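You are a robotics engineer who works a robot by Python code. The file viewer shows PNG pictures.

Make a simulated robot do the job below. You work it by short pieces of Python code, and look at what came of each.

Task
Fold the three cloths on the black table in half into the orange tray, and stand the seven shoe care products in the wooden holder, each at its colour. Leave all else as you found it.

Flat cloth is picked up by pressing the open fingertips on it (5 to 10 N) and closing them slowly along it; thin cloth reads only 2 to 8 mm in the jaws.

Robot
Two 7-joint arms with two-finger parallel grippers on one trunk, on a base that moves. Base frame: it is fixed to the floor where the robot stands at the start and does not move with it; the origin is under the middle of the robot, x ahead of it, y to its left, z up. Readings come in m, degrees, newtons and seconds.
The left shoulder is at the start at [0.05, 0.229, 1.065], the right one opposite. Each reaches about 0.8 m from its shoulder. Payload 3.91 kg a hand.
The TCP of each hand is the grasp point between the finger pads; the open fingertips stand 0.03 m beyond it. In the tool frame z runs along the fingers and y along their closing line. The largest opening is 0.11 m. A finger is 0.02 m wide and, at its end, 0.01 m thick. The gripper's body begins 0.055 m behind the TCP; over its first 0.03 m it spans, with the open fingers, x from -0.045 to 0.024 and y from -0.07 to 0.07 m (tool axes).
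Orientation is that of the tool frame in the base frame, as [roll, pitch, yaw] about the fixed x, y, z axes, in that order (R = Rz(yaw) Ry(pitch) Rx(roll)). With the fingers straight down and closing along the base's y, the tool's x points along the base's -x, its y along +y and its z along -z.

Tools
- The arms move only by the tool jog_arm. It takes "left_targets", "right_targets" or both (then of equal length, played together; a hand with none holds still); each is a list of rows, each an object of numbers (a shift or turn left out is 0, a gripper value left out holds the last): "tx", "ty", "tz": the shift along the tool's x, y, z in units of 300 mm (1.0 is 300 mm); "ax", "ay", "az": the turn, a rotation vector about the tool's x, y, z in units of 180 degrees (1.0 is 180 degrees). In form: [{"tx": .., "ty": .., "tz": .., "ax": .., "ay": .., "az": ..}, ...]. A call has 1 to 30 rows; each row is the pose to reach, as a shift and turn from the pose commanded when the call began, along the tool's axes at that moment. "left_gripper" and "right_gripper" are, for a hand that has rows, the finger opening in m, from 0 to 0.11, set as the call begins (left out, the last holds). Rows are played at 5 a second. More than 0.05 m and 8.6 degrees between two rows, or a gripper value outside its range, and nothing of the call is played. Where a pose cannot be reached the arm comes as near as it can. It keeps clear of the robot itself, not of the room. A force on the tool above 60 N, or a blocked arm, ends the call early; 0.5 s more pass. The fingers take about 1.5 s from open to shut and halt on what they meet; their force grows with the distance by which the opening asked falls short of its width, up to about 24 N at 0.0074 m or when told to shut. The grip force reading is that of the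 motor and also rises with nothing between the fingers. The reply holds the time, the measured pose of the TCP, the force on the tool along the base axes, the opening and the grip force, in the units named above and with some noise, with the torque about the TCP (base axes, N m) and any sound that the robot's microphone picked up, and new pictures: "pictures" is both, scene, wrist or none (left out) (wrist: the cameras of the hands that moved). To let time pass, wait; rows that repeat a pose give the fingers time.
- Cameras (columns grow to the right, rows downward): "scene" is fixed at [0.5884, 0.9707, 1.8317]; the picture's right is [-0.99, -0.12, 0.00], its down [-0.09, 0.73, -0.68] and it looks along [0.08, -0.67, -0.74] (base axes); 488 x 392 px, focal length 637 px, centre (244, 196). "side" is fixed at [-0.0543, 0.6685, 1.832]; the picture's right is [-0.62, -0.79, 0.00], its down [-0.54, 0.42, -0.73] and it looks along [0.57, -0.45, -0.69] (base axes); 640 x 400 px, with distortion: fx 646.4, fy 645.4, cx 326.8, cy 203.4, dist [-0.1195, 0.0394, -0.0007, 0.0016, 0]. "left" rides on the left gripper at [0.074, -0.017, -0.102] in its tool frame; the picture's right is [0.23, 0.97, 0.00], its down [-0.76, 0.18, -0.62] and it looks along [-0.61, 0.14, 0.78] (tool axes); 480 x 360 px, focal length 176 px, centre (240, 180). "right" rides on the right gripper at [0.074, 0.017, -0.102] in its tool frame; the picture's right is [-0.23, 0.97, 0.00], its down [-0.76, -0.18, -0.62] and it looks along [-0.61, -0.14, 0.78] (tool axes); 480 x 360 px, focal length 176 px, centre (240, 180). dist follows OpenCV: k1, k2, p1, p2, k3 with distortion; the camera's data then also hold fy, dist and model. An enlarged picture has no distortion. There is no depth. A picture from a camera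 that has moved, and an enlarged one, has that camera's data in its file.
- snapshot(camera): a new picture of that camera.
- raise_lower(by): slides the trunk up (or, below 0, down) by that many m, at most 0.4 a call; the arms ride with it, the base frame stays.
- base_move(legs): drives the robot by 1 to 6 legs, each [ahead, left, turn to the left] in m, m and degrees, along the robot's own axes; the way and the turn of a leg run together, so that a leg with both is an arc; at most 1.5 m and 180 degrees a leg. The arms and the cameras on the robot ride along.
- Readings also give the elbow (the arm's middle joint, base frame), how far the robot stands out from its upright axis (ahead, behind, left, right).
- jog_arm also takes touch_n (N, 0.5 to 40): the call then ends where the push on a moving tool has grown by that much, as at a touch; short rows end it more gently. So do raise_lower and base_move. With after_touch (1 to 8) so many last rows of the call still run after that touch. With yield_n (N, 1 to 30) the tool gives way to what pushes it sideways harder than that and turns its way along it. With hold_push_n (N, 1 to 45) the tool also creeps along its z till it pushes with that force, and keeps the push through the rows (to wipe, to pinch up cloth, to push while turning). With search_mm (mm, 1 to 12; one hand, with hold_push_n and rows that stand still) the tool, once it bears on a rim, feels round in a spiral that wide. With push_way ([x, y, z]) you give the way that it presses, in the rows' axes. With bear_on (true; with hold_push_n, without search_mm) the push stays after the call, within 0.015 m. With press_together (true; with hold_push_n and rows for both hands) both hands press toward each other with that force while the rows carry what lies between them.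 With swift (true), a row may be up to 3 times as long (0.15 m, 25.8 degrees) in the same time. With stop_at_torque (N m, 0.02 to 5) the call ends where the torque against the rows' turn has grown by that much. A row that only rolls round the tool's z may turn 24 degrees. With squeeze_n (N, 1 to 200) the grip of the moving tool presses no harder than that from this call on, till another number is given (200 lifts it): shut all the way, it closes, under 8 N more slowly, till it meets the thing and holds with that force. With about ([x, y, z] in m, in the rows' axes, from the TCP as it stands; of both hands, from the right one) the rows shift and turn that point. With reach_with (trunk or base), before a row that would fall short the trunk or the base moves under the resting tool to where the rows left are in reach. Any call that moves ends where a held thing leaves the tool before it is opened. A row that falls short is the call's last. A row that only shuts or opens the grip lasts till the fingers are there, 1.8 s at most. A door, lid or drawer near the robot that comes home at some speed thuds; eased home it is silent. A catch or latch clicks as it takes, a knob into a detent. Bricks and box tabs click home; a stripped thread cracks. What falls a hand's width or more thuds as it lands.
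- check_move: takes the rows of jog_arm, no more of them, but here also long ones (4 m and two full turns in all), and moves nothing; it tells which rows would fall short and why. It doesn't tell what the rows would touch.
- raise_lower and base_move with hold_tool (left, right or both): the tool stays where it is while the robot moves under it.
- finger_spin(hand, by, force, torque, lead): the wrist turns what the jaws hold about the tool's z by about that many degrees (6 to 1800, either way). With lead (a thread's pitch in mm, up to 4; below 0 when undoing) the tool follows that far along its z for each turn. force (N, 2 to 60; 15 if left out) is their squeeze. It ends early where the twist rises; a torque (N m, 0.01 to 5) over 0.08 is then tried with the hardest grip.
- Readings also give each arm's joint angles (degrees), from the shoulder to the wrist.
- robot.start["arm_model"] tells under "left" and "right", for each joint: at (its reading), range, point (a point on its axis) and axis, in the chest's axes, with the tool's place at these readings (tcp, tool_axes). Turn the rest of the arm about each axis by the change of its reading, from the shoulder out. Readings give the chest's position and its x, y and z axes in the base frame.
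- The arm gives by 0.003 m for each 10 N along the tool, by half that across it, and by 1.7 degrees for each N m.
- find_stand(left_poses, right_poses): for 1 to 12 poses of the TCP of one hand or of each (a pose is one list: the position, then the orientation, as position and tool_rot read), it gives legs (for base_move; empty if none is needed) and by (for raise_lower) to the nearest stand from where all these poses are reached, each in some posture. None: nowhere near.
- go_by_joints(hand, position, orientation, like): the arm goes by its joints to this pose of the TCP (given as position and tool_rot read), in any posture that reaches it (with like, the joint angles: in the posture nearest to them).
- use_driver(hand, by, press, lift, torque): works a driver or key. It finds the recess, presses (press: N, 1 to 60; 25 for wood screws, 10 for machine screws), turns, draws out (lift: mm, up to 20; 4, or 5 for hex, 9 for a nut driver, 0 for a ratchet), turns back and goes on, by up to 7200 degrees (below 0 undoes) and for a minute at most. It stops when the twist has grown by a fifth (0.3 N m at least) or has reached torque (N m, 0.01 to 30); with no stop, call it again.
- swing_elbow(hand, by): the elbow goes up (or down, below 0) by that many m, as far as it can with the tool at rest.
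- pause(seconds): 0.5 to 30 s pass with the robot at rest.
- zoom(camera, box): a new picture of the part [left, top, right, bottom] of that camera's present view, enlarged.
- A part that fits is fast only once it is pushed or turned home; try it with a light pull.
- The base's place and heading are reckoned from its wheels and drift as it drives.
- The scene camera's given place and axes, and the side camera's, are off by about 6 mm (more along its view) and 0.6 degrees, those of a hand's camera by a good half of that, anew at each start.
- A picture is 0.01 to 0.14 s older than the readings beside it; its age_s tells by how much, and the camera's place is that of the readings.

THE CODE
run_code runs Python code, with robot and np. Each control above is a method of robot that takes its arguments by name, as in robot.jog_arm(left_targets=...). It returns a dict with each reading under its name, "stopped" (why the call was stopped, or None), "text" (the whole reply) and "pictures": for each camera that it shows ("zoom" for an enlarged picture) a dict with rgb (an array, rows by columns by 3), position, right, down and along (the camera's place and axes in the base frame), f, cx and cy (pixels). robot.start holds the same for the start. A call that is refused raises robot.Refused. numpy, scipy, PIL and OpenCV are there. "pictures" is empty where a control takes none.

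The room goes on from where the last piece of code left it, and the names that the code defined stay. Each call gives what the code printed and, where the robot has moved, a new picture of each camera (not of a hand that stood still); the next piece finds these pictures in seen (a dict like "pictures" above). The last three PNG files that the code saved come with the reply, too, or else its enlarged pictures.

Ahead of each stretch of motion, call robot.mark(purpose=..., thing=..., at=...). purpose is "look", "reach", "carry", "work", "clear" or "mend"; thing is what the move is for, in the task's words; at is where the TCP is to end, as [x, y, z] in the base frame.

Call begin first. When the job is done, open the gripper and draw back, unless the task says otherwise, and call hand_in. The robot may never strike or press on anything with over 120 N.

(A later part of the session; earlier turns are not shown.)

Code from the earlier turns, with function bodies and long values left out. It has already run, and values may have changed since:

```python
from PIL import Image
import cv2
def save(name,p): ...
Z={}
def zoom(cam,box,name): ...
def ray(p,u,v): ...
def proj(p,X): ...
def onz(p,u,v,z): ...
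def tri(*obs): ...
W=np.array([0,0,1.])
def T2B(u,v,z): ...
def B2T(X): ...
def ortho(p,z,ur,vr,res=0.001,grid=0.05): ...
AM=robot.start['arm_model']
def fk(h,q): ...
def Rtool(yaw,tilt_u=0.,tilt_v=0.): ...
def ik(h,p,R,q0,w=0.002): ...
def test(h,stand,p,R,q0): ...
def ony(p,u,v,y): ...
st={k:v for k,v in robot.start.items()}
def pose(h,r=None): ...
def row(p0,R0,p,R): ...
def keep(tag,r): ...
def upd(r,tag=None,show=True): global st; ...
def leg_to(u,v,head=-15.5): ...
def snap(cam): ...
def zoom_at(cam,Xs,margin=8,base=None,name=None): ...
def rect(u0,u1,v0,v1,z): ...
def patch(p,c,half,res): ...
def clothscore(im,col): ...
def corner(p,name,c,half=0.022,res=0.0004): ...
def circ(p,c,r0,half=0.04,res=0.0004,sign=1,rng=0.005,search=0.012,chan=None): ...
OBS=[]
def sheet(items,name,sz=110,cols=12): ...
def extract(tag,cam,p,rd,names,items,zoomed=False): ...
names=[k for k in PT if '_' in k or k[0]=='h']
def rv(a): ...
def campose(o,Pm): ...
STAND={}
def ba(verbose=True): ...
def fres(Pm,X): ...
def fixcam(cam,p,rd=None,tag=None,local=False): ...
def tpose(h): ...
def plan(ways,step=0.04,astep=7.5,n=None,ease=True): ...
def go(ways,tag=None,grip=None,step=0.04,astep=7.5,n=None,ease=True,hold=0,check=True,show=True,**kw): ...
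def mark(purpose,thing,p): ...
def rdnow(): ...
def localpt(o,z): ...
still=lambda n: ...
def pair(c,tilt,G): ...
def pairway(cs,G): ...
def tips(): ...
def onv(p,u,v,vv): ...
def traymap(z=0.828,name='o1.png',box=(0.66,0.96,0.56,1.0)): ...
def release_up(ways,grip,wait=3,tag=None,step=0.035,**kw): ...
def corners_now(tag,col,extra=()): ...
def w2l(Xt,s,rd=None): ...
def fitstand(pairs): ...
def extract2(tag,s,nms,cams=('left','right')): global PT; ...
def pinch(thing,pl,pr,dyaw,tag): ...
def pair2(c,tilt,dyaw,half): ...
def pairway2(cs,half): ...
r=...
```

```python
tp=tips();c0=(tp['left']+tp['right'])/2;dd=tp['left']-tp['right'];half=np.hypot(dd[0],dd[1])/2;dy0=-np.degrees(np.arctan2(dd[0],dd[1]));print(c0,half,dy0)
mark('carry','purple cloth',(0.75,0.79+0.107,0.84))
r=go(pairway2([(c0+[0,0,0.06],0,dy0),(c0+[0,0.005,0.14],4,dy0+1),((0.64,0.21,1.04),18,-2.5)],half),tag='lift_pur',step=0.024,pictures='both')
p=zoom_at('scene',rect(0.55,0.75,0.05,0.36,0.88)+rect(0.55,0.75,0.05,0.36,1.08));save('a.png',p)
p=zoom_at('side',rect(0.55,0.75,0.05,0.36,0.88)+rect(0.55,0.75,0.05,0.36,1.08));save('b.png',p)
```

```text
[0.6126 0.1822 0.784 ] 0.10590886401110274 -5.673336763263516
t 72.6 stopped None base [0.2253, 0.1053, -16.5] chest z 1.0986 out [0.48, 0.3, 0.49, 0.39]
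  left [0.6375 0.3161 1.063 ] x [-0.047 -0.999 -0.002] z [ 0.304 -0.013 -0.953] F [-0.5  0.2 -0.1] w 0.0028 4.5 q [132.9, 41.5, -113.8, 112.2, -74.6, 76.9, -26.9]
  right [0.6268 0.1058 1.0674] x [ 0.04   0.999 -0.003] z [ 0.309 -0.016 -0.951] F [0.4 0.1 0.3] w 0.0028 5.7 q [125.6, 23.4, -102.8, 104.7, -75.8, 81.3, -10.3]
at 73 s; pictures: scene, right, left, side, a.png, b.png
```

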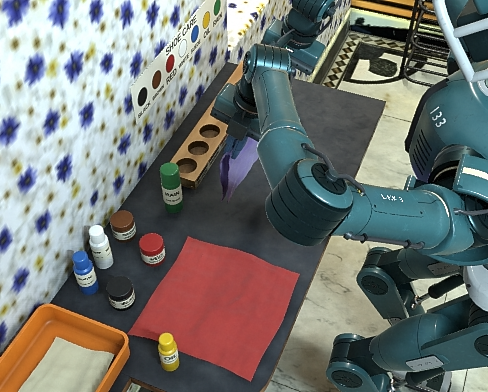

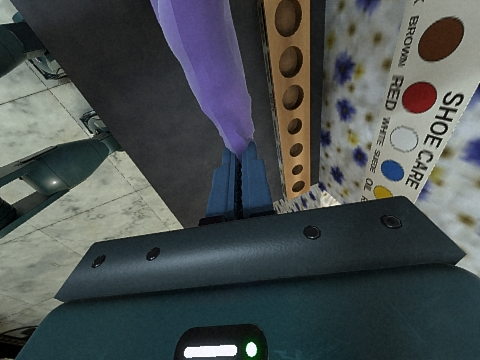

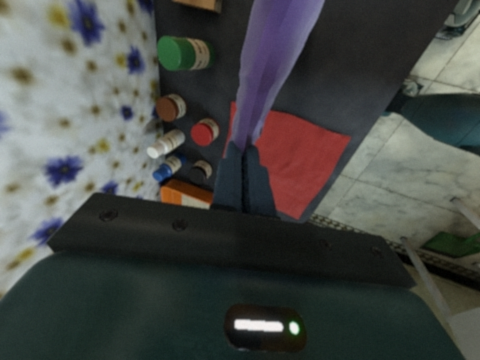

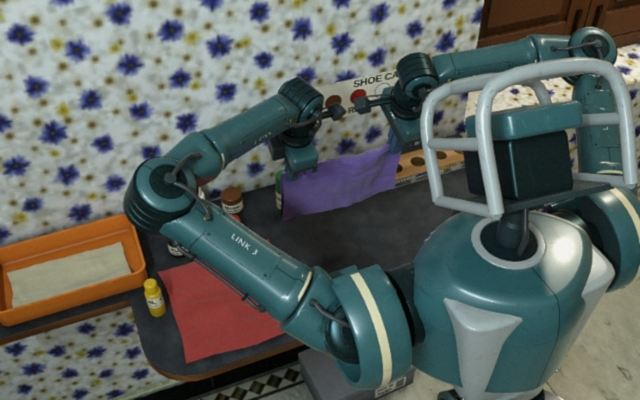

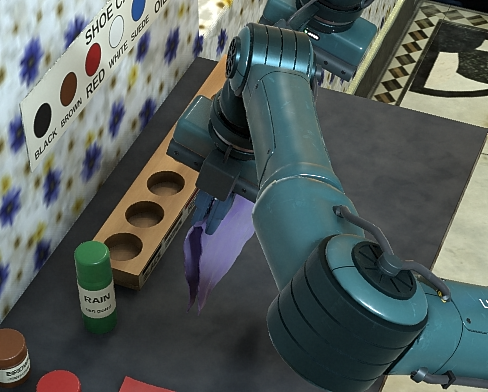

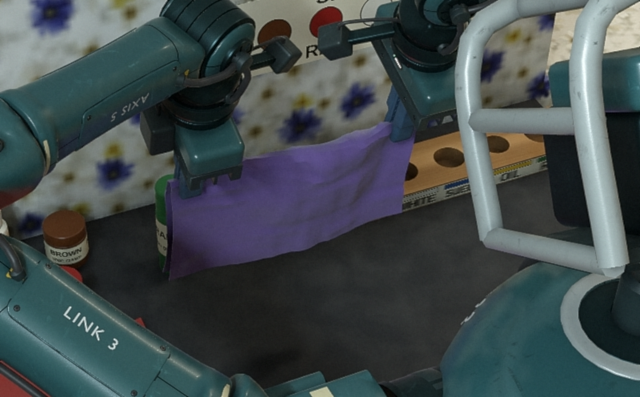

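```python
r=upd(robot.base_move(legs=[[0.0,0.57,0.0]]),'tray2')
traymap()
```

```text
t 78.3 stopped None base [0.3872, 0.6492, -17.0] chest z 1.0984 out [0.48, 0.3, 0.49, 0.39]
  left [0.6496 0.8784 1.0625] x [-0.058 -0.998 -0.002] z [ 0.304 -0.016 -0.953] F [-0.3  0.  -0.4] w 0.0028 4.6 q [132.9, 41.5, -113.9, 112.2, -74.6, 76.9, -26.8]
  right [0.6373 0.6682 1.067 ] x [ 0.051  0.999 -0.003] z [ 0.308 -0.019 -0.951] F [0.3 0.6 0.5] w 0.0028 6.0 q [125.6, 23.4, -102.8, 104.7, -75.8, 81.3, -10.3]
at 78 s; pictures: scene, right, left, side, o1.png
```

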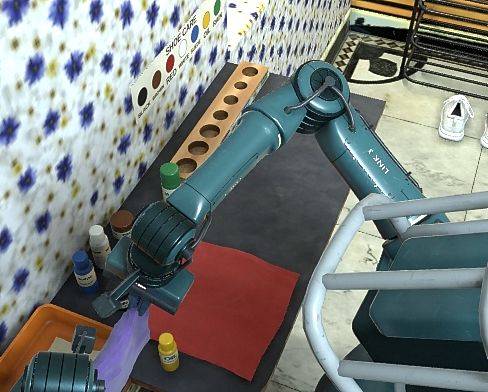

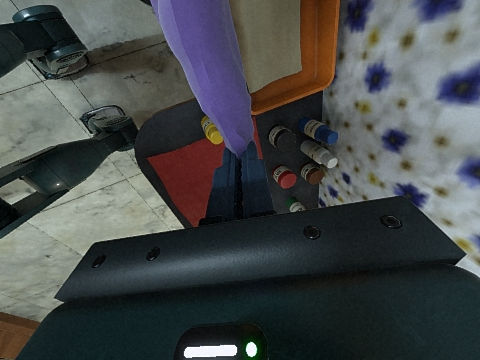

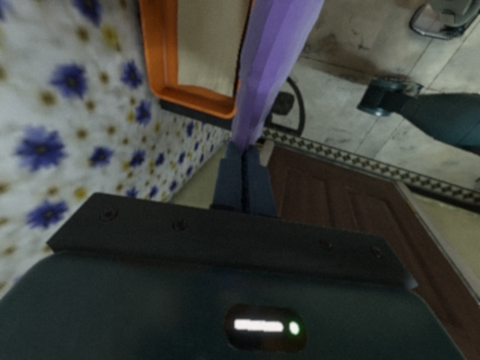

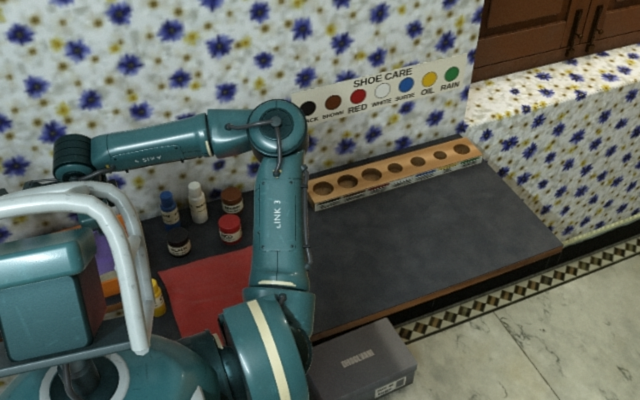

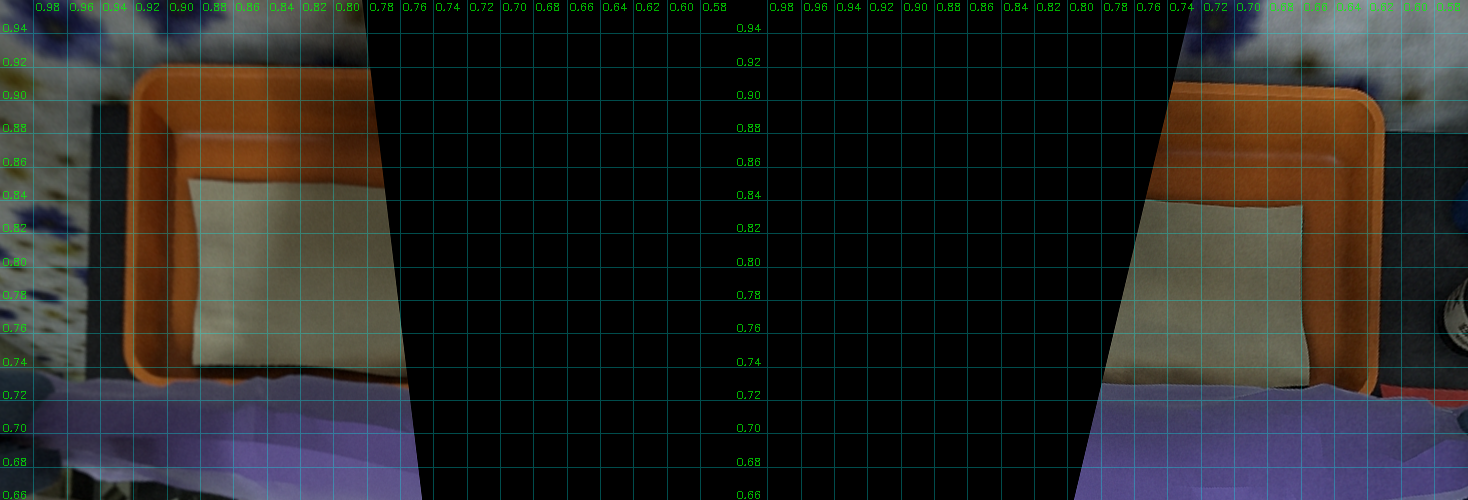

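```python
def lay(thing,du,vc,zf,dyaw,half,tag,end=0.004):
    pts=[(0.80,1.0,28),(0.862,0.955,30),(0.866,zf+0.127,30),(0.854,zf+0.108,27),(0.814+end/2,zf+0.073,19),(0.774+end,zf+0.039,10),(0.753+end,zf+0.017,5)]
    way=[((u+du,vc+np.radians(dyaw+1)*(u-0.81),z),t,dyaw) for u,z,t in pts]
    mark('carry',thing,(way[-1][0][0],vc+half,zf+0.045))
    return go(pairway2(way,half),tag=tag,step=0.0175,pictures='both'),way[-1][0]
r,cend=lay('purple cloth',0.0098,0.768,0.792,-2.9,half,'lay_pur')
```

```text
t 84.4 stopped None base [0.3871, 0.649, -17.0] chest z 1.0986 out [0.62, 0.3, 0.42, 0.34]
  left [0.769  0.8751 0.8366] x [-0.054 -0.999  0.002] z [ 0.087 -0.006 -0.996] F [-0.1 -0.1  0. ] w 0.0028 4.7 q [98.6, 25.5, -118.6, 75.2, -78.9, 64.6, -45.3]
  right [0.7585 0.6637 0.8415] x [0.047 0.999 0.003] z [ 0.089 -0.001 -0.996] F [0.  0.  0.2] w 0.0028 6.0 q [94.3, 11.5, -111.1, 68.0, -82.4, 70.0, -33.3]
at 84 s; pictures: scene, right, left, side
```

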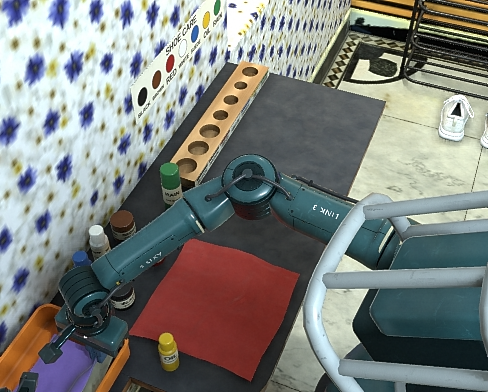

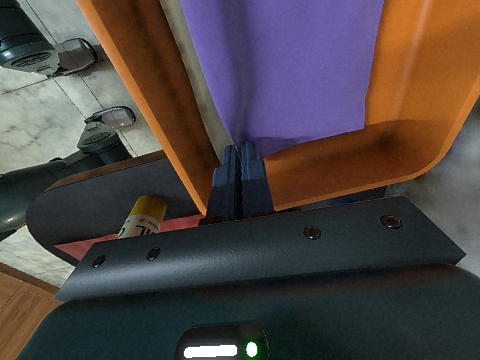

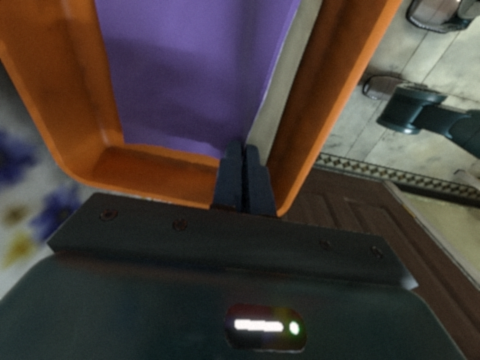

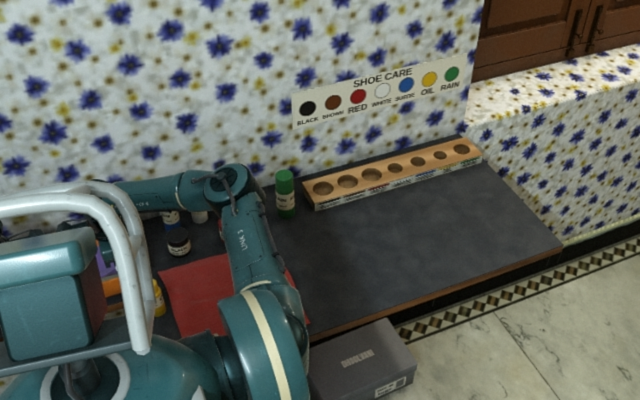

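```python
mark('clear','purple cloth',(0.615,0.575,0.95))
cend=np.array(cend)
r=release_up(pairway2([(cend+[-0.001,0,0.055],4,-2.9),((0.735,0.745,0.925),2,-2.9),((0.65,0.58,0.945),0,-2.9),((0.615,0.468,0.925),0,-2.9)],0.106),0.018,tag='rel_pur',pictures='both')
STAND['rel_pur']='tray2'
s=fitstand([(np.array([0.812,0.79+0.15,0.8]),np.array([0.8235,0.918,0.8])),(np.array([0.812,0.79-0.15,0.8]),np.array([0.8135,0.618,0.8]))]);print(s)
cn=extract2('rel_pur',s,[k for k in names if k[:3]=='red' or k[0]=='h'])
p=zoom_at('scene',rect(0.73,0.89,0.65,0.83,0.79));save('a.png',p)
Image.fromarray(np.hstack([ortho(fixcam(c,snap(c),local=True),0.785,(0.44,0.80),(0.30,0.68),0.0006,0.02) for c in('left','right')])).save('o1.png')
```

```text
t 88.8 stopped None base [0.3871, 0.649, -17.0] chest z 1.0988 out [0.48, 0.3, 0.3, 0.58]
  left [0.6211 0.5728 0.9516] x [-0.045 -0.999 -0.002] z [-0.002  0.002 -1.   ] F [ 0.3 -0.3  0.3] w 0.0179 0.1 q [109.3, -13.8, -106.9, 66.8, -63.7, 78.9, -16.0]
  right [0.6091 0.3626 0.9583] x [ 0.051  0.999 -0.003] z [-0.    -0.003 -1.   ] F [-0.   0.1  0.3] w 0.0179 0.1 q [115.6, 70.5, -111.4, 108.0, -81.3, 90.3, -52.6]
[-0.0052  0.0051  0.0273]
left red_FL [0.7458 0.5882 0.7834] world [0.7458 0.6149 0.7834]
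left red_NL [0.497  0.5944 0.7853] world [0.4947 0.6147 0.7853]
right red_FR [0.738  0.341  0.7867] world [0.742  0.3614 0.7867]
right red_NR [0.4862 0.3488 0.7839] world [0.4921 0.3612 0.7839]
right h1 [0.8189 0.1683 0.8082] world [0.8278 0.1917 0.8082]
at 89 s; pictures: scene, right, left, side, sheet.png, a.png, o1.png
```

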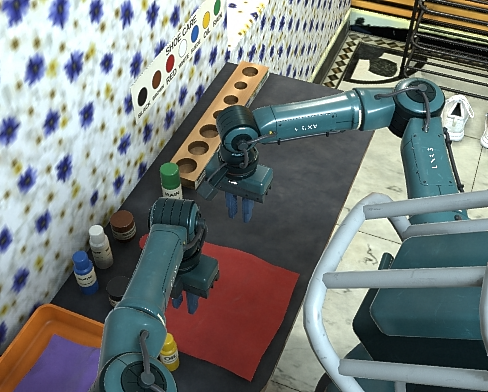

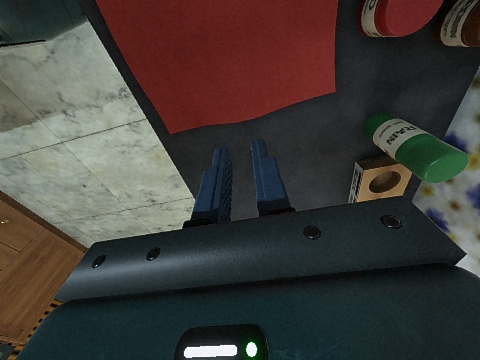

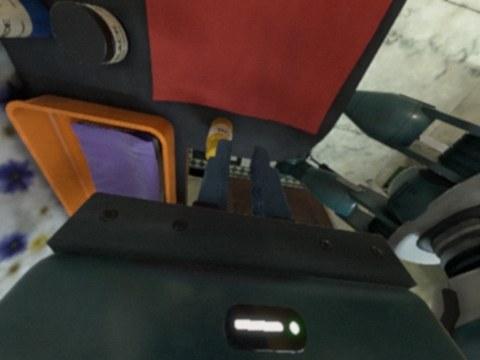

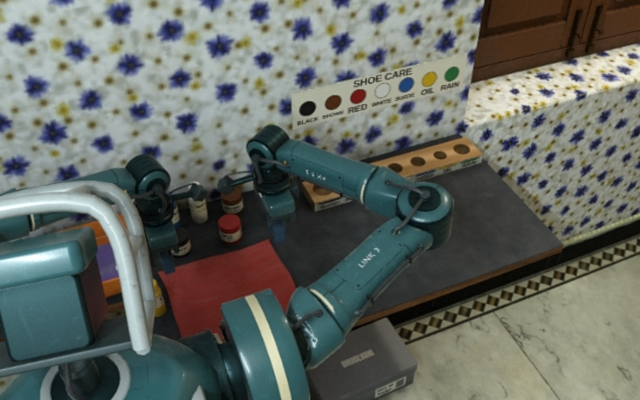

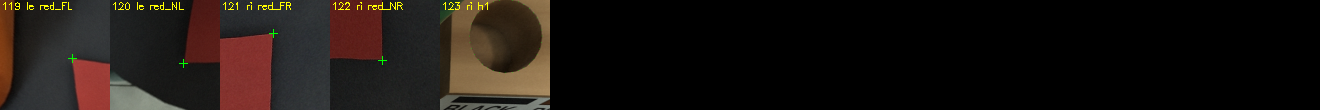

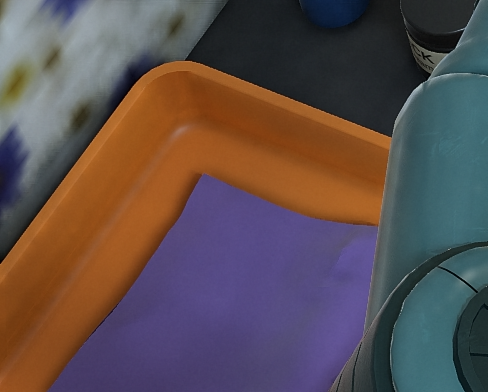

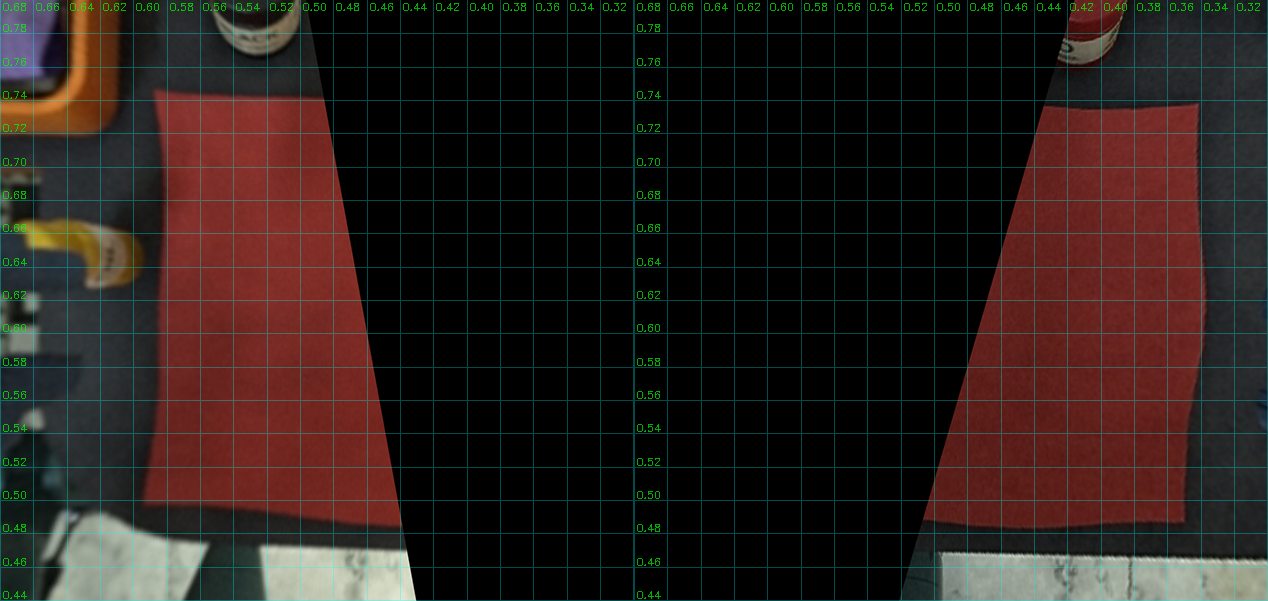

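```python
def pinch(thing,pl,pr,dyaw,tag):
    Rl,Rr=Rtool(-90+dyaw),Rtool(90+dyaw);zl,zr=0.8125,0.8165
    mark('reach',thing,(pl[0],pl[1],zl))
    go({'left':[((pl[0],pl[1],zl+0.09),Rl),((pl[0],pl[1],zl+0.022),Rl)],'right':[((pr[0],pr[1],zr+0.09),Rr),((pr[0],pr[1],zr+0.022),Rr)]},tag=tag,grip=0.05,step=0.022,pictures='wrist')
    go({'left':[((pl[0],pl[1],zl-0.008),Rl)],'right':[((pr[0],pr[1],zr-0.008),Rr)]},step=0.006,ease=False,touch_n=3)
    mark('work',thing,(pl[0],pl[1],zl))
    upd(robot.jog_arm(left_targets=still(4),right_targets=still(4),hold_push_n=7))
    return upd(robot.jog_arm(left_targets=still(8),right_targets=still(8),hold_push_n=7,left_gripper=0.0,right_gripper=0.0,pictures='both'))
r=pinch('red cloth',(0.620,0.559),(0.6135,0.349),-1.8,'pre_red');STAND['pre_red']='tray2'
```

```text
t 90.6 stopped None base [0.3871, 0.649, -17.0] chest z 1.0981 out [0.48, 0.3, 0.3, 0.58]
  left [0.6204 0.5591 0.8343] x [-0.038 -0.999 -0.002] z [ 0.     0.002 -1.   ] F [-0.  -0.3  0.1] w 0.0498 0.0 q [97.6, -19.3, -116.4, 61.9, -68.9, 68.7, -15.2]
  right [0.6133 0.3488 0.8386] x [ 0.038  0.999 -0.003] z [-0.002 -0.003 -1.   ] F [-0.1  0.3  0.5] w 0.0498 0.0 q [103.9, 69.4, -119.9, 105.1, -89.7, 72.8, -54.8]
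t 92.4 stopped stopped in row 6 (right hand): the force on the tool changed by as much as was asked; the commanded pose now lies on the row's line, as far along as the tool got base [0.3871, 0.649, -17.0] chest z 1.0988 out [0.48, 0.3, 0.3, 0.58]
  left [0.6199 0.559  0.812 ] x [-0.028 -1.    -0.002] z [ 0.     0.002 -1.   ] F [ 0.2 -0.1  0.6] w 0.0498 0.1 q [92.7, -19.1, -114.9, 60.6, -74.3, 69.2, -14.0]
  right [0.6139 0.3494 0.817 ] x [0.031 0.999 0.005] z [-0.002  0.005 -1.   ] F [-0.7  0.1  2.1] w 0.0496 0.2 q [100.9, 68.4, -120.5, 103.7, -90.6, 69.2, -55.4]
t 93.3 stopped None base [0.3871, 0.649, -17.0] chest z 1.099 out [0.48, 0.3, 0.3, 0.58]
  left [0.6197 0.5591 0.8115] x [-0.028 -1.     0.   ] z [ 0.002 -0.    -1.   ] F [-0.7  0.5  8.4] w 0.0498 0.1 q [92.6, -19.2, -115.0, 60.4, -74.4, 69.1, -14.1]
  right [0.6137 0.3494 0.8167] x [0.031 1.    0.003] z [ 0.002  0.003 -1.   ] F [-1.3 -0.9  6.7] w 0.0496 0.0 q [100.7, 68.4, -120.5, 103.6, -90.9, 68.9, -55.3]
t 100.0 stopped None base [0.3871, 0.649, -17.0] chest z 1.0989 out [0.48, 0.3, 0.3, 0.58]
  left [0.6199 0.5587 0.8115] x [-0.026 -1.     0.003] z [ 0.003 -0.004 -1.   ] F [0.3 0.5 7. ] w 0.0022 23.7 q [92.6, -19.0, -114.9, 60.6, -74.6, 68.8, -13.9]
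  right [0.6139 0.35   0.8164] x [0.028 1.    0.005] z [ 0.007  0.005 -1.   ] F [ 0.2 -0.8  8.2] w 0.0036 2.6 q [100.3, 68.6, -120.0, 103.8, -91.1, 68.9, -55.3]
at 100 s; pictures: scene, right, left, side
```

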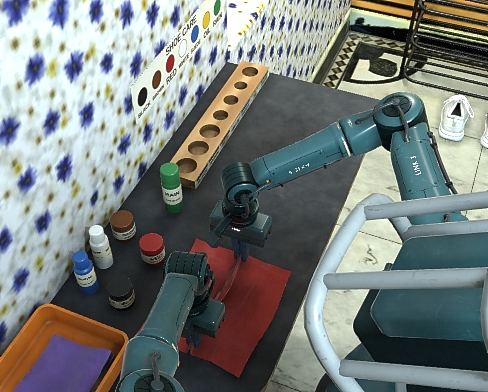

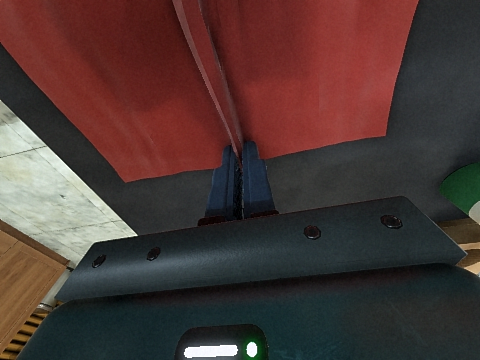

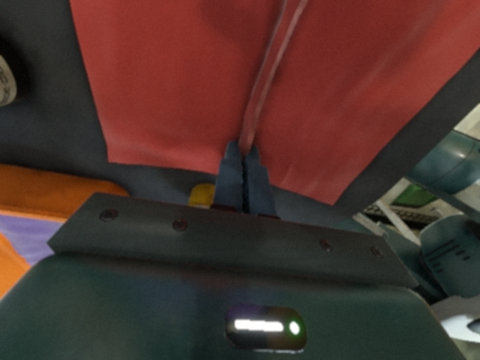

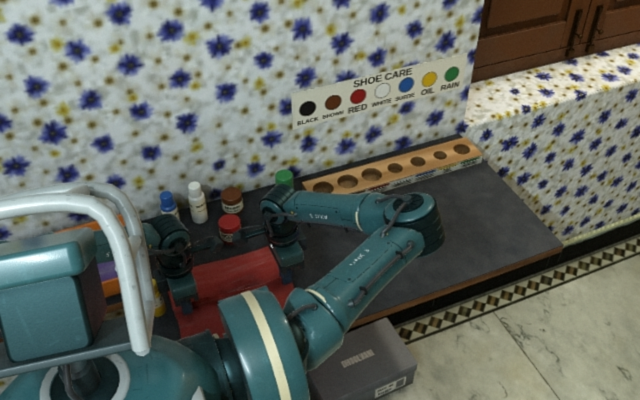

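```python
tp=tips();c0=(tp['left']+tp['right'])/2;dd=tp['left']-tp['right'];half=np.hypot(dd[0],dd[1])/2;dy0=-np.degrees(np.arctan2(dd[0],dd[1]));print(c0,half,dy0)
mark('carry','red cloth',(0.767,0.865,0.845))
r=go(pairway2([(c0+[0,-0.008,0.035],0,dy0),(c0+[0,-0.012,0.12],2,dy0),((0.63,0.47,1.0),12,-2.5)],half),tag='lift_red',step=0.022,pictures='both')
p=zoom_at('scene',rect(0.55,0.75,0.33,0.66,0.80)+rect(0.55,0.75,0.33,0.66,1.05));save('a.png',p)
p=zoom_at('side',rect(0.55,0.75,0.33,0.66,0.80)+rect(0.55,0.75,0.33,0.66,1.05));save('b.png',p)
```

```text
[0.6171 0.4544 0.784 ] 0.1042660045551158 -1.6305720651549245
t 103.0 stopped None base [0.3871, 0.649, -17.0] chest z 1.099 out [0.48, 0.3, 0.3, 0.58]
  left [0.6286 0.5746 1.0245] x [-0.045 -0.999 -0.005] z [ 0.206 -0.004 -0.978] F [ 0.1  0.2 -0.2] w 0.0022 24.3 q [117.1, -11.5, -101.0, 71.9, -71.3, 81.8, -10.7]
  right [0.6205 0.3665 1.0281] x [ 0.04   0.999 -0.003] z [ 0.199 -0.011 -0.98 ] F [0.2 0.3 0.4] w 0.0025 23.3 q [121.8, 72.2, -105.4, 110.9, -83.2, 91.8, -51.3]
at 104 s; pictures: scene, right, left, side, a.png, b.png
```

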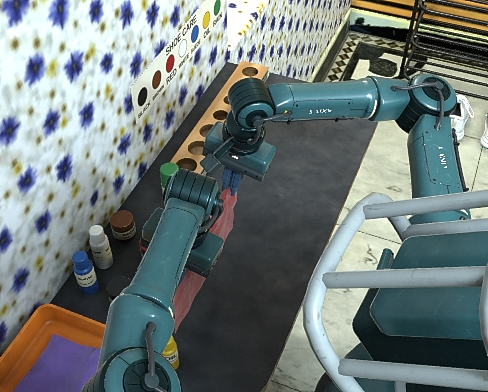

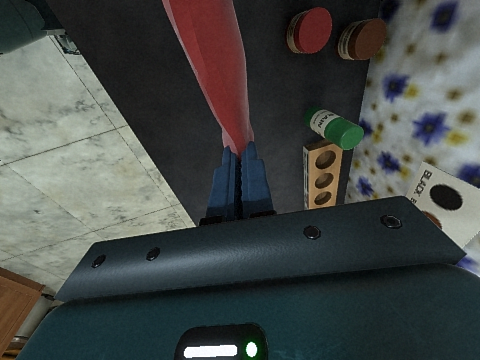

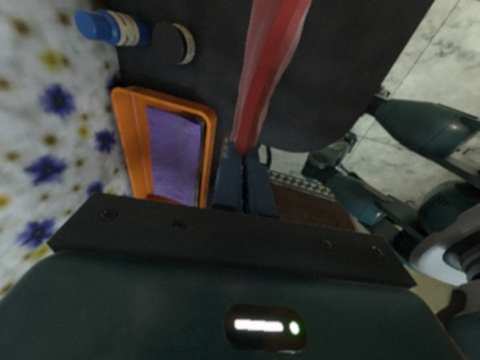

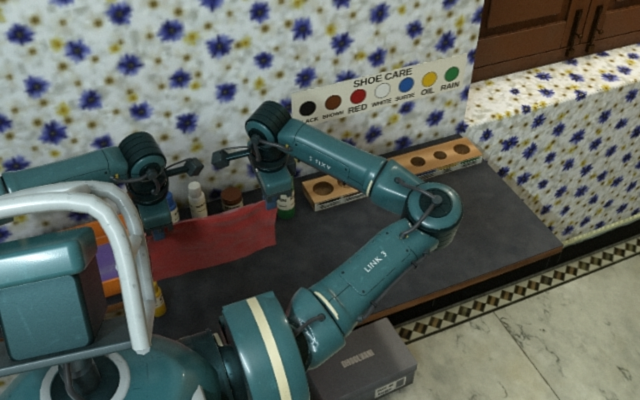

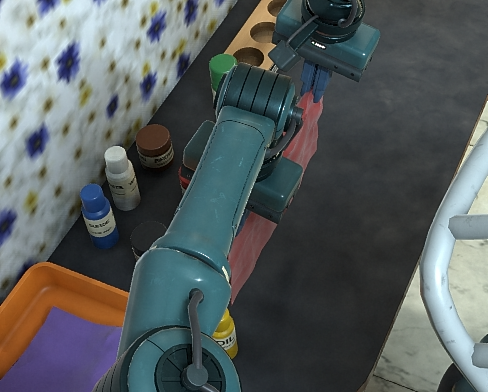

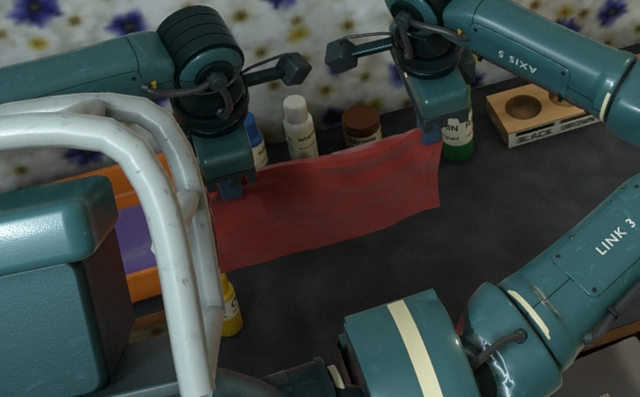

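```python
p=zoom_at('left',rect(0.73,0.90,0.62,0.92,0.80),4);save('a.png',p)
p=zoom_at('left',rect(0.74,0.88,0.63,0.68,0.80),4);save('b.png',p)
p=zoom_at('scene',rect(0.73,0.89,0.65,0.83,0.79));save('c.png',p)
```

```text
at 104 s; pictures: a.png, b.png, c.png
```

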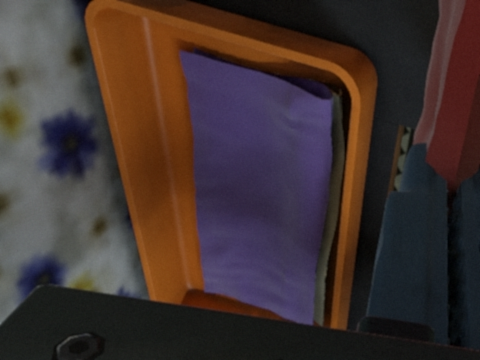

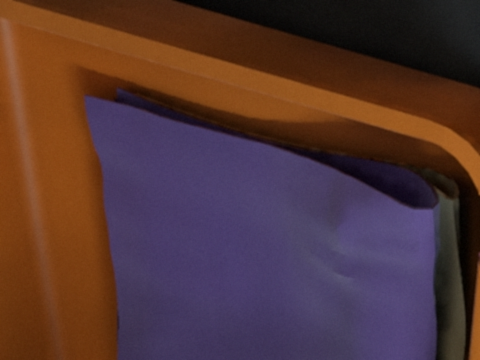

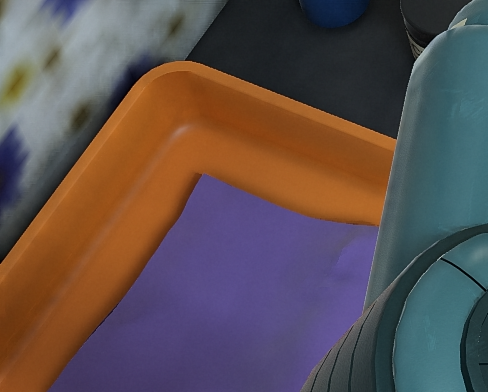

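```python
du=0.0098;vc=0.762;zf=0.798;dyaw=-2.9
pre=[((0.64,0.52,1.04),16,-2.7),((0.72,0.73,1.04),24,dyaw)]
pts=[(0.81,1.005,28),(0.862,0.96,30),(0.866,zf+0.127,30),(0.854,zf+0.108,27),(0.817,zf+0.075,19),(0.780,zf+0.044,10),(0.759,zf+0.025,5)]
way=[((u+du,vc+np.radians(dyaw+1)*(u-0.81),z),t,dyaw) for u,z,t in pts]
r=go(pairway2(pre+way[:2],half),step=0.03,pictures='both',tag='over_red')
r=go(pairway2(way[2:],half),tag='lay_red',step=0.0175,pictures='both');cend=np.array(way[-1][0])
```

```text
t 108.3 stopped None base [0.3871, 0.649, -17.0] chest z 1.0986 out [0.68, 0.3, 0.41, 0.34]
  left [0.8627 0.865  0.9816] x [-0.051 -0.999  0.002] z [ 0.498 -0.027 -0.867] F [-0.2  0.  -0.4] w 0.0022 23.7 q [107.6, 24.5, -111.7, 70.6, -91.7, 60.5, -42.8]
  right [0.8532 0.6559 0.9889] x [0.051 0.999 0.003] z [ 0.498 -0.022 -0.867] F [0.4 0.5 0.2] w 0.0025 23.6 q [104.8, 11.0, -106.1, 63.1, -95.7, 67.1, -33.1]
t 112.2 stopped None base [0.3871, 0.649, -17.0] chest z 1.0994 out [0.62, 0.3, 0.42, 0.35]
  left [0.7716 0.868  0.8508] x [-0.051 -0.999  0.003] z [ 0.09  -0.008 -0.996] F [ 0.  -0.1  0.2] w 0.0022 24.1 q [96.8, 25.9, -112.9, 74.8, -82.2, 68.7, -44.4]
  right [0.7611 0.6596 0.8549] x [0.054 0.999 0.   ] z [ 0.087 -0.005 -0.996] F [0.2 0.1 0.3] w 0.0025 24.3 q [93.8, 12.5, -107.7, 68.0, -84.3, 73.1, -33.5]
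at 112 s; pictures: scene, right, left, side
```

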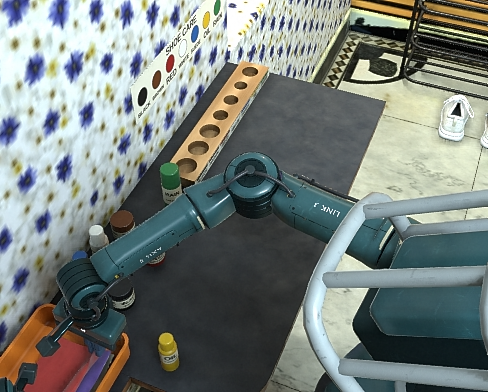

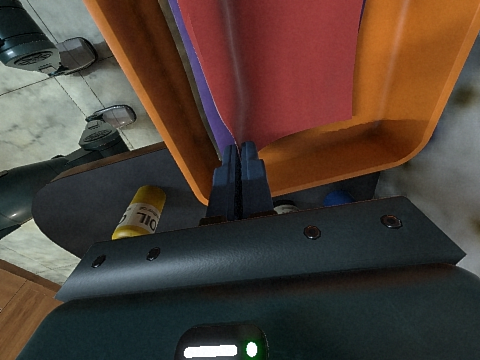

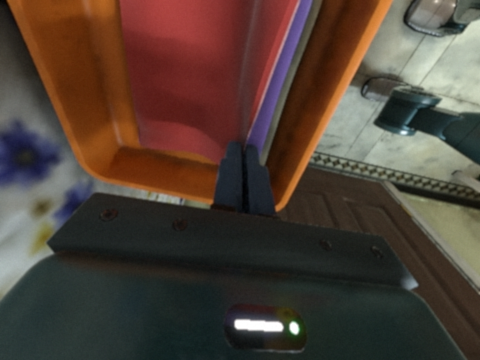

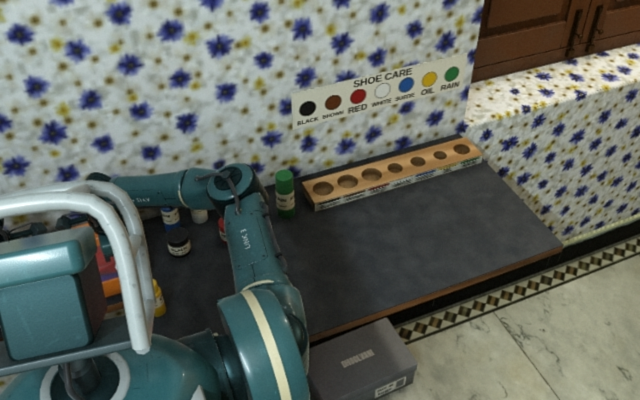

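```python
OBS[123]['ok']=True
Pm,XW=ba(False)
for k in sorted(XW):
    if k[0]=='h': print(k,B2T(XW[k]),[round(o['r']*2000,1) for o in OBS if o['ok'] and o['name']==k and o['tag']!='start'])
PR={}
for k in('blk','red','brn','wht','blu','oil','grn'):
    (pa,ua,va),(pb,ub,vb)=pts_={'blk':((Z['c_prod'],220,316),(Z['s_prod'],224,174)),
'red':((Z['c_prod'],293,214),(Z['s_prod'],345,143)),
'brn':((Z['c_prod'],225,161),(Z['s_prod'],349,79)),
'wht':((Z['c_prod'],166,187),(Z['s_prod'],263,60)),
'blu':((Z['c_prod'],128,247),(Z['s_prod'],197,81)),
'oil':((Z['c_tray'],405,262),(Z['s_prod'],160,286)),
'grn':((Z['c_prod'],335,45),(Z['s_prod'],470,36))}[k]
    X,e=tri((fixcam('scene',pa),ua,va),(fixcam('side',pb),ub,vb));PR[k]=B2T(X);print(k,PR[k],e)
def elev(p,c,hw=0.04,z0=0.76,z1=0.93,res=0.00025):
    """view resampled on the upright plane through c that faces the camera"""
    C=T2B(*c);d=C-p['position'];d[2]=0;d/=np.linalg.norm(d);s=np.array([d[1],-d[0],0])
    xs=np.arange(-hw,hw,res)+res/2;zs=np.arange(z1,z0,-res)-res/2;xx,zz=np.meshgrid(xs,zs)
    X=np.array([C[0],C[1],0])+xx.reshape(-1,1)*s+zz.reshape(-1,1)*W
    px=(proj(p,X)-0.5).astype(np.float32)
    im=cv2.remap(p['rgb'],px[:,0].reshape(xx.shape),px[:,1].reshape(xx.shape),cv2.INTER_CUBIC);ov=im.copy()
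    for g in np.arange(-0.03,0.031,0.01): x=int(round((g+hw)/res));cv2.line(ov,(x,0),(x,len(zs)),(0,255,255),1)
    for g in np.arange(z0,z1,0.01): y=int(round((z1-g)/res));cv2.line(ov,(0,y),(len(xs),y),(0,255,255),1);cv2.putText(im,'%.2f'%g,(1,y-1),0,0.3,(0,255,0),1)
    return cv2.addWeighted(im,0.75,ov,0.25,0)
q=fixcam('side',Z['s_prod'])
Image.fromarray(np.hstack([elev(q,PR[k]) for k in('blk','red','brn','grn')])).save('a.png')
Image.fromarray(np.hstack([elev(q,PR[k]) for k in('wht','blu','oil')])).save('b.png')
```

```text
h1 [0.8279 0.1909 0.8082] [np.float64(49.8), np.float64(49.8), np.float64(51.5), np.float64(52.9)]
h2 [0.8278 0.1267 0.8082] [np.float64(49.9), np.float64(49.8), np.float64(50.3), np.float64(52.7)]
h3 [0.8277 0.0625 0.8082] [np.float64(49.8), np.float64(49.9), np.float64(52.6)]
h4 [ 0.8276 -0.0016  0.8082] [np.float64(38.1), np.float64(39.3), np.float64(40.1)]
h5 [ 0.8276 -0.0658  0.8082] [np.float64(38.1), np.float64(37.8), np.float64(39.1), np.float64(40.1)]
h6 [ 0.8275 -0.13    0.8082] [np.float64(34.2), np.float64(33.9), np.float64(33.9), np.float64(35.0)]
h7 [ 0.8274 -0.1943  0.8082] [np.float64(43.1), np.float64(42.7), np.float64(42.7), np.float64(44.0)]
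blk [0.7903 0.5512 0.8294] [np.float64(0.6), np.float64(0.6)]
red [0.7852 0.4343 0.8298] [np.float64(0.4), np.float64(0.4)]
brn [0.8704 0.4042 0.8306] [np.float64(0.7), np.float64(0.7)]
wht [0.8719 0.4845 0.8832] [np.float64(0.5), np.float64(0.5)]
blu [0.8675 0.5501 0.8827] [np.float64(0.7), np.float64(0.7)]
oil [0.6441 0.6346 0.8676] [np.float64(0.1), np.float64(0.1)]
grn [0.8094 0.2937 0.8986] [np.float64(0.3), np.float64(0.3)]
at 112 s; pictures: a.png, b.png
```

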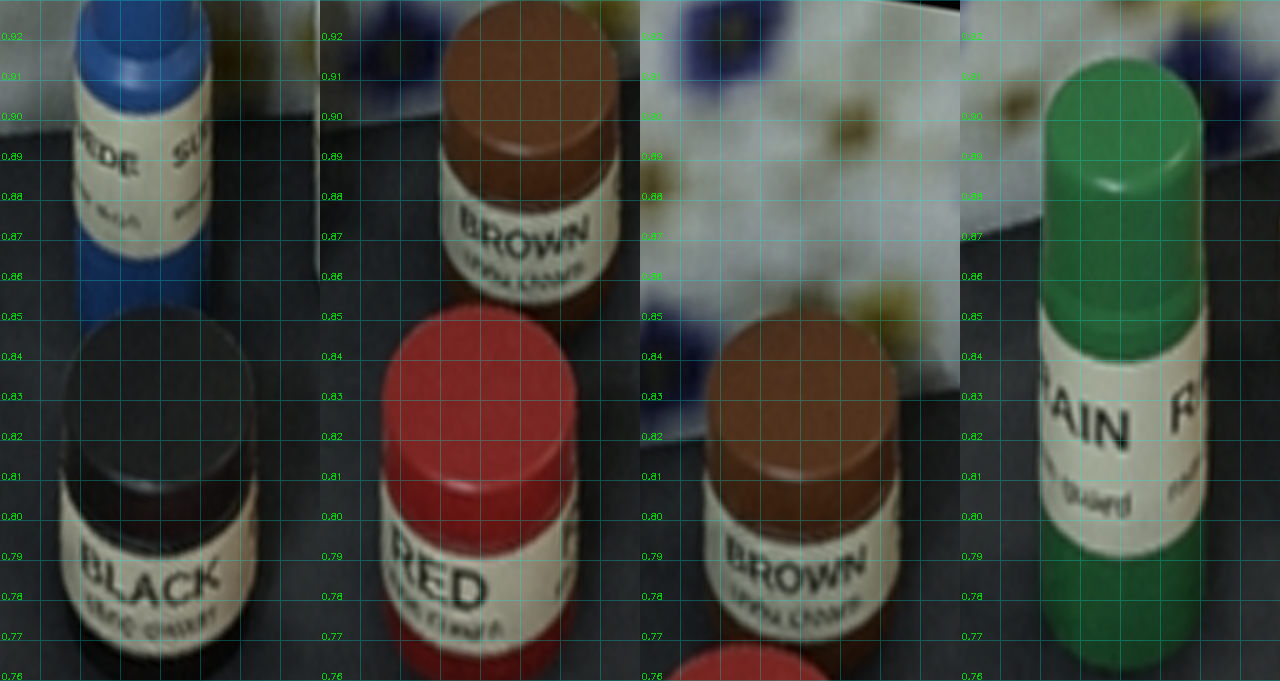

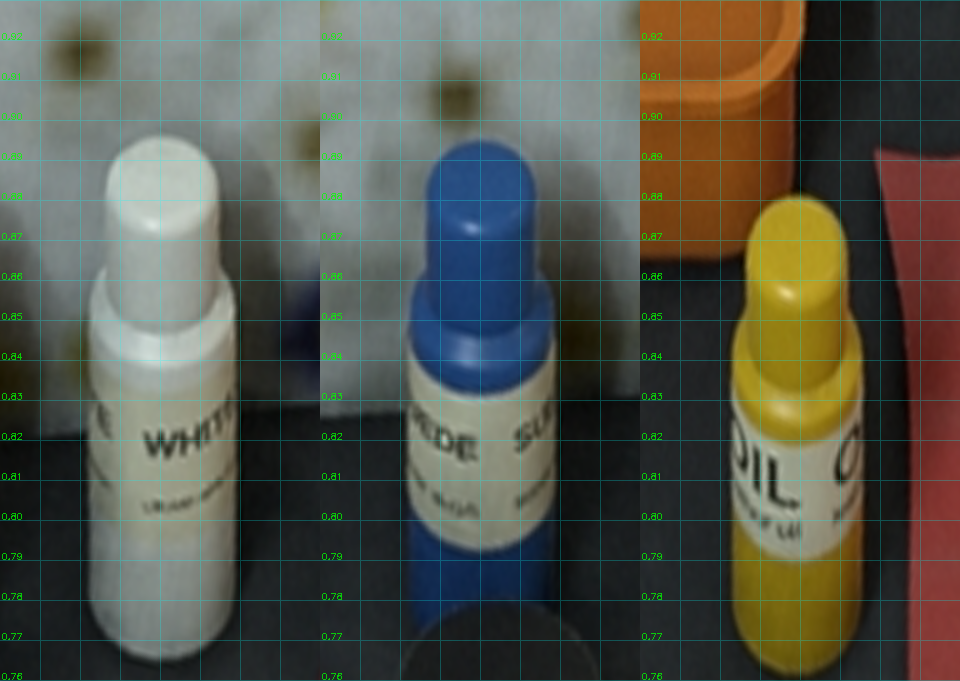

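```python
ZT=0.781;ZH=0.8082;DEP=0.022
DIM={'blk':(.024,.024,.049,.049),'red':(.024,.024,.049,.049),'brn':(.024,.024,.049,.049),'wht':(.018,.014,.074,.102),'blu':(.018,.014,.074,.102),'oil':(.016,.0125,.063,.086),'grn':(.0205,.0197,.09,.118)} # r body, r cap, shoulder, height
HOLE={'blk':'h1','brn':'h2','red':'h3','wht':'h4','blu':'h5','oil':'h6','grn':'h7'}
def boxpts(x,y,z,d=0.006):
    g=[np.linspace(a,b,max(2,int(abs(b-a)/d)+1)) for a,b in(x,y,z)];P_=np.stack(np.meshgrid(*g,indexing='ij'),-1).reshape(-1,3)
    m=np.zeros(len(P_),bool)
    for i in range(3): m|=(P_[:,i]==g[i][0])|(P_[:,i]==g[i][-1])
    return P_[m]
BODY=np.vstack([boxpts((-.024,.024),(-.07,.07),(-.115,-.055)),boxpts((-.047,-.02),(-.025,.025),(-.11,-.06)),boxpts((-.04,.04),(-.045,.045),(-.235,-.115),.012),boxpts((.05,.096),(-.005,.04),(-.135,-.092))])
def handpts(w):
    f=np.vstack([boxpts((-.01,.01),(w/2,w/2+.01),(0,.03),.004),boxpts((-.011,.011),(w/2,w/2+.019),(-.035,0.002),.004),boxpts((-.014,.014),(w/2,w/2+.024),(-.055,-.035))])
    return np.vstack([BODY,f,f*[1,-1,1]])
def Rg(yaw,tilt): return rv([0,0,np.radians(yaw)])@Rtool(180,tilt)
def cyl_d(Pts,c,r,z0,z1):
    a=np.hypot(Pts[:,0]-c[0],Pts[:,1]-c[1])-r;b=np.maximum(Pts[:,2]-z1,z0-Pts[:,2])
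    return (np.where((a>0)&(b>0),np.hypot(a,b),np.maximum(a,b))).min()
def clear(tcp,R,w,objs):
    Pt=handpts(w)@R.T+tcp;d={'wall':0.918-Pt[:,0].max()}
    for k,c in objs.items():
        rb,rc,hs,ht=DIM[k];d[k]=min(cyl_d(Pt,c,rb,c[2],c[2]+hs),cyl_d(Pt,c,rc,c[2],c[2]+ht))
    m=(Pt[:,1]>0.632)&(Pt[:,0]>0.714)
    if m.any(): d['tray']=Pt[m,2].min()-0.828
    k=min(d,key=d.get);return d[k],k
def arm_ok(h,stand,tcp,R,q0):
    q,e,a,el=ik(h,np.array(tcp)-np.array(stand),R,np.array(q0,float),w=0.01)
    rg=np.array(AM[h]['range']);mg=np.minimum(q-rg[:,0],rg[:,1]-q)
    return q,e,mg
GH={'blk':.029,'red':.029,'brn':.029,'wht':.045,'blu':.045,'oil':.036,'grn':.058} # height of the fingertips' end over the product's foot
def tcp_at(c,k,R): return np.array([c[0],c[1],c[2]+GH[k]])-0.03*R[:,2]
order=['grn','red','blk','oil','brn','wht','blu']
q0=[95,20,-105,70,-85,60,-120]
for stand in((0.22,0.43,1.10),):
  for tilt in(25,33):
    print(stand,tilt)
    objs={k:np.array([PR[k][0],PR[k][1],ZT]) for k in PR}
    for k in order:
        c=objs.pop(k);hc=B2T(XW[HOLE[k]]);hc[2]=ZH-DEP
        for what,cc,w,yaws in(('pick',c,2*DIM[k][0]+0.022,(-15,0,15,30)),('place',hc,2*DIM[k][0]+0.012,(-55,-40,-25,0))):
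            out=[]
            for yaw in yaws:
                R=Rg(yaw,tilt);t=tcp_at(cc,k,R);q,e,mg=arm_ok('right',stand,t,R,q0);d,wh=clear(t,R,w,objs)
                out.append('%d: e%.0f j%d:%.0f el%.0f cl %.0f %s'%(yaw,e*1000,mg.argmin()+1,mg.min(),q[3],d*1000,wh))
            print(' ',k,what,' | '.join(out))
        objs[k]=hc
```

```text
(0.22, 0.43, 1.1) 25
  grn pick -15: e0 j3:32 el87 cl 61 brn | 0: e0 j3:33 el90 cl 64 brn | 15: e0 j3:34 el90 cl 70 brn | 30: e0 j7:18 el88 cl 78 red
  grn place -55: e0 j4:28 el30 cl 41 wall | -40: e0 j7:19 el35 cl 56 wall | -25: e1 j7:0 el36 cl 67 wall | 0: e29 j7:0 el58 cl 82 wall
  red pick -15: e0 j2:26 el76 cl 36 blk | 0: e0 j2:31 el81 cl 41 blk | 15: e0 j3:34 el83 cl 42 brn | 30: e0 j3:35 el84 cl 31 brn
  red place -55: e0 j3:28 el73 cl 41 wall | -40: e0 j3:29 el78 cl 56 wall | -25: e0 j3:30 el81 cl 65 wall | 0: e0 j7:24 el80 cl 81 wall
  blk pick -15: e0 j2:2 el46 cl 18 oil | 0: e0 j2:8 el55 cl 34 oil | 15: e0 j2:13 el60 cl 48 wht | 30: e0 j2:17 el63 cl 39 blu
  blk place -55: e0 j3:28 el72 cl 41 wall | -40: e0 j3:29 el79 cl 56 wall | -25: e0 j3:30 el83 cl 64 red | 0: e0 j3:32 el86 cl 56 red
  oil pick -15: e9 j2:0 el67 cl 211 blu | 0: e0 j2:0 el70 cl 202 blu | 15: e0 j2:2 el76 cl 193 blu | 30: e0 j2:7 el80 cl 187 blu
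  oil place -55: e0 j3:31 el50 cl 23 grn | -40: e0 j3:33 el54 cl 16 grn | -25: e0 j7:17 el54 cl 11 grn | 0: e16 j7:0 el62 cl 3 grn
  brn pick -15: e0 j2:22 el52 cl 5 wht | 0: e0 j2:27 el58 cl 9 wht | 15: e0 j2:31 el60 cl 15 wht | 30: e0 j7:13 el59 cl 17 wall
  brn place -55: e0 j3:28 el74 cl 7 blk | -40: e0 j3:29 el80 cl -1 blk | -25: e0 j3:30 el83 cl -4 blk | 0: e0 j3:32 el85 cl 0 blk
  wht pick -15: e0 j2:5 el28 cl -4 blu | 0: e0 j2:12 el40 cl -0 blu | 15: e0 j2:17 el45 cl 4 blu | 30: e0 j7:13 el46 cl 10 blu
  wht place -55: e0 j3:28 el69 cl 14 red | -40: e0 j3:30 el74 cl 7 red | -25: e0 j3:31 el76 cl 4 red | 0: e0 j7:10 el74 cl 6 red
  blu pick -15: e17 j2:0 el25 cl 32 wall | 0: e7 j2:0 el23 cl 41 wall | 15: e0 j2:0 el21 cl 32 wall | 30: e0 j2:5 el26 cl 23 wall
  blu place -55: e0 j3:29 el62 cl -2 wht | -40: e0 j3:31 el66 cl -6 wht | -25: e0 j7:33 el67 cl -2 wht | 0: e4 j7:0 el66 cl 3 wht
(0.22, 0.43, 1.1) 33
  grn pick -15: e0 j3:33 el93 cl 62 brn | 0: e0 j3:34 el96 cl 64 brn | 15: e0 j3:35 el97 cl 71 brn | 30: e0 j7:26 el95 cl 78 red
  grn place -55: e0 j3:30 el46 cl 48 wall | -40: e0 j3:33 el51 cl 61 wall | -25: e0 j7:9 el50 cl 68 wall | 0: e23 j7:0 el62 cl 82 wall
  red pick -15: e0 j2:26 el81 cl 36 blk | 0: e0 j2:32 el87 cl 41 blk | 15: e0 j3:35 el90 cl 42 brn | 30: e0 j3:35 el90 cl 32 brn
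  red place -55: e0 j3:27 el78 cl 48 wall | -40: e0 j3:29 el84 cl 58 wall | -25: e0 j3:31 el87 cl 66 wall | 0: e0 j3:32 el87 cl 82 wall
  blk pick -15: e0 j2:2 el52 cl 0 oil | 0: e0 j2:10 el62 cl 31 oil | 15: e0 j2:16 el69 cl 49 wht | 30: e0 j2:21 el71 cl 40 blu
  blk place -55: e0 j3:27 el75 cl 48 wall | -40: e0 j3:29 el84 cl 58 wall | -25: e0 j3:31 el89 cl 65 red | 0: e0 j3:33 el93 cl 56 red
  oil pick -15: e13 j2:0 el71 cl 211 blu | 0: e0 j2:0 el74 cl 202 blu | 15: e0 j2:3 el81 cl 194 blu | 30: e0 j2:9 el87 cl 188 blu
  oil place -55: e0 j3:27 el60 cl 24 grn | -40: e0 j3:30 el64 cl 17 grn | -25: e0 j7:29 el64 cl 12 grn | 0: e11 j7:0 el66 cl 3 grn
  brn pick -15: e0 j2:24 el60 cl 5 wht | 0: e0 j2:30 el66 cl 9 wht | 15: e0 j3:33 el69 cl 17 wht | 30: e0 j7:24 el68 cl 18 wall
  brn place -55: e0 j3:27 el78 cl 2 blk | -40: e0 j3:29 el85 cl -3 blk | -25: e0 j3:31 el90 cl -4 blk | 0: e0 j3:32 el91 cl 0 blk
  wht pick -15: e0 j2:8 el41 cl -4 blu | 0: e0 j2:16 el52 cl 0 blu | 15: e0 j2:21 el57 cl 7 blu | 30: e0 j7:25 el58 cl 11 blu
  wht place -55: e0 j3:27 el75 cl 12 red | -40: e0 j3:30 el81 cl 6 red | -25: e0 j3:31 el84 cl 3 red | 0: e0 j7:17 el81 cl 6 red
  blu pick -15: e11 j2:0 el29 cl 32 wall | 0: e0 j2:1 el31 cl 42 wall | 15: e0 j2:9 el42 cl 32 wall | 30: e0 j2:14 el45 cl 24 wall
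  blu place -55: e0 j3:27 el70 cl -8 wht | -40: e0 j3:30 el74 cl -8 wht | -25: e0 j3:32 el76 cl -3 wht | 0: e0 j7:0 el71 cl 4 wht
at 112 s; pictures: none, as the robot has not moved
```

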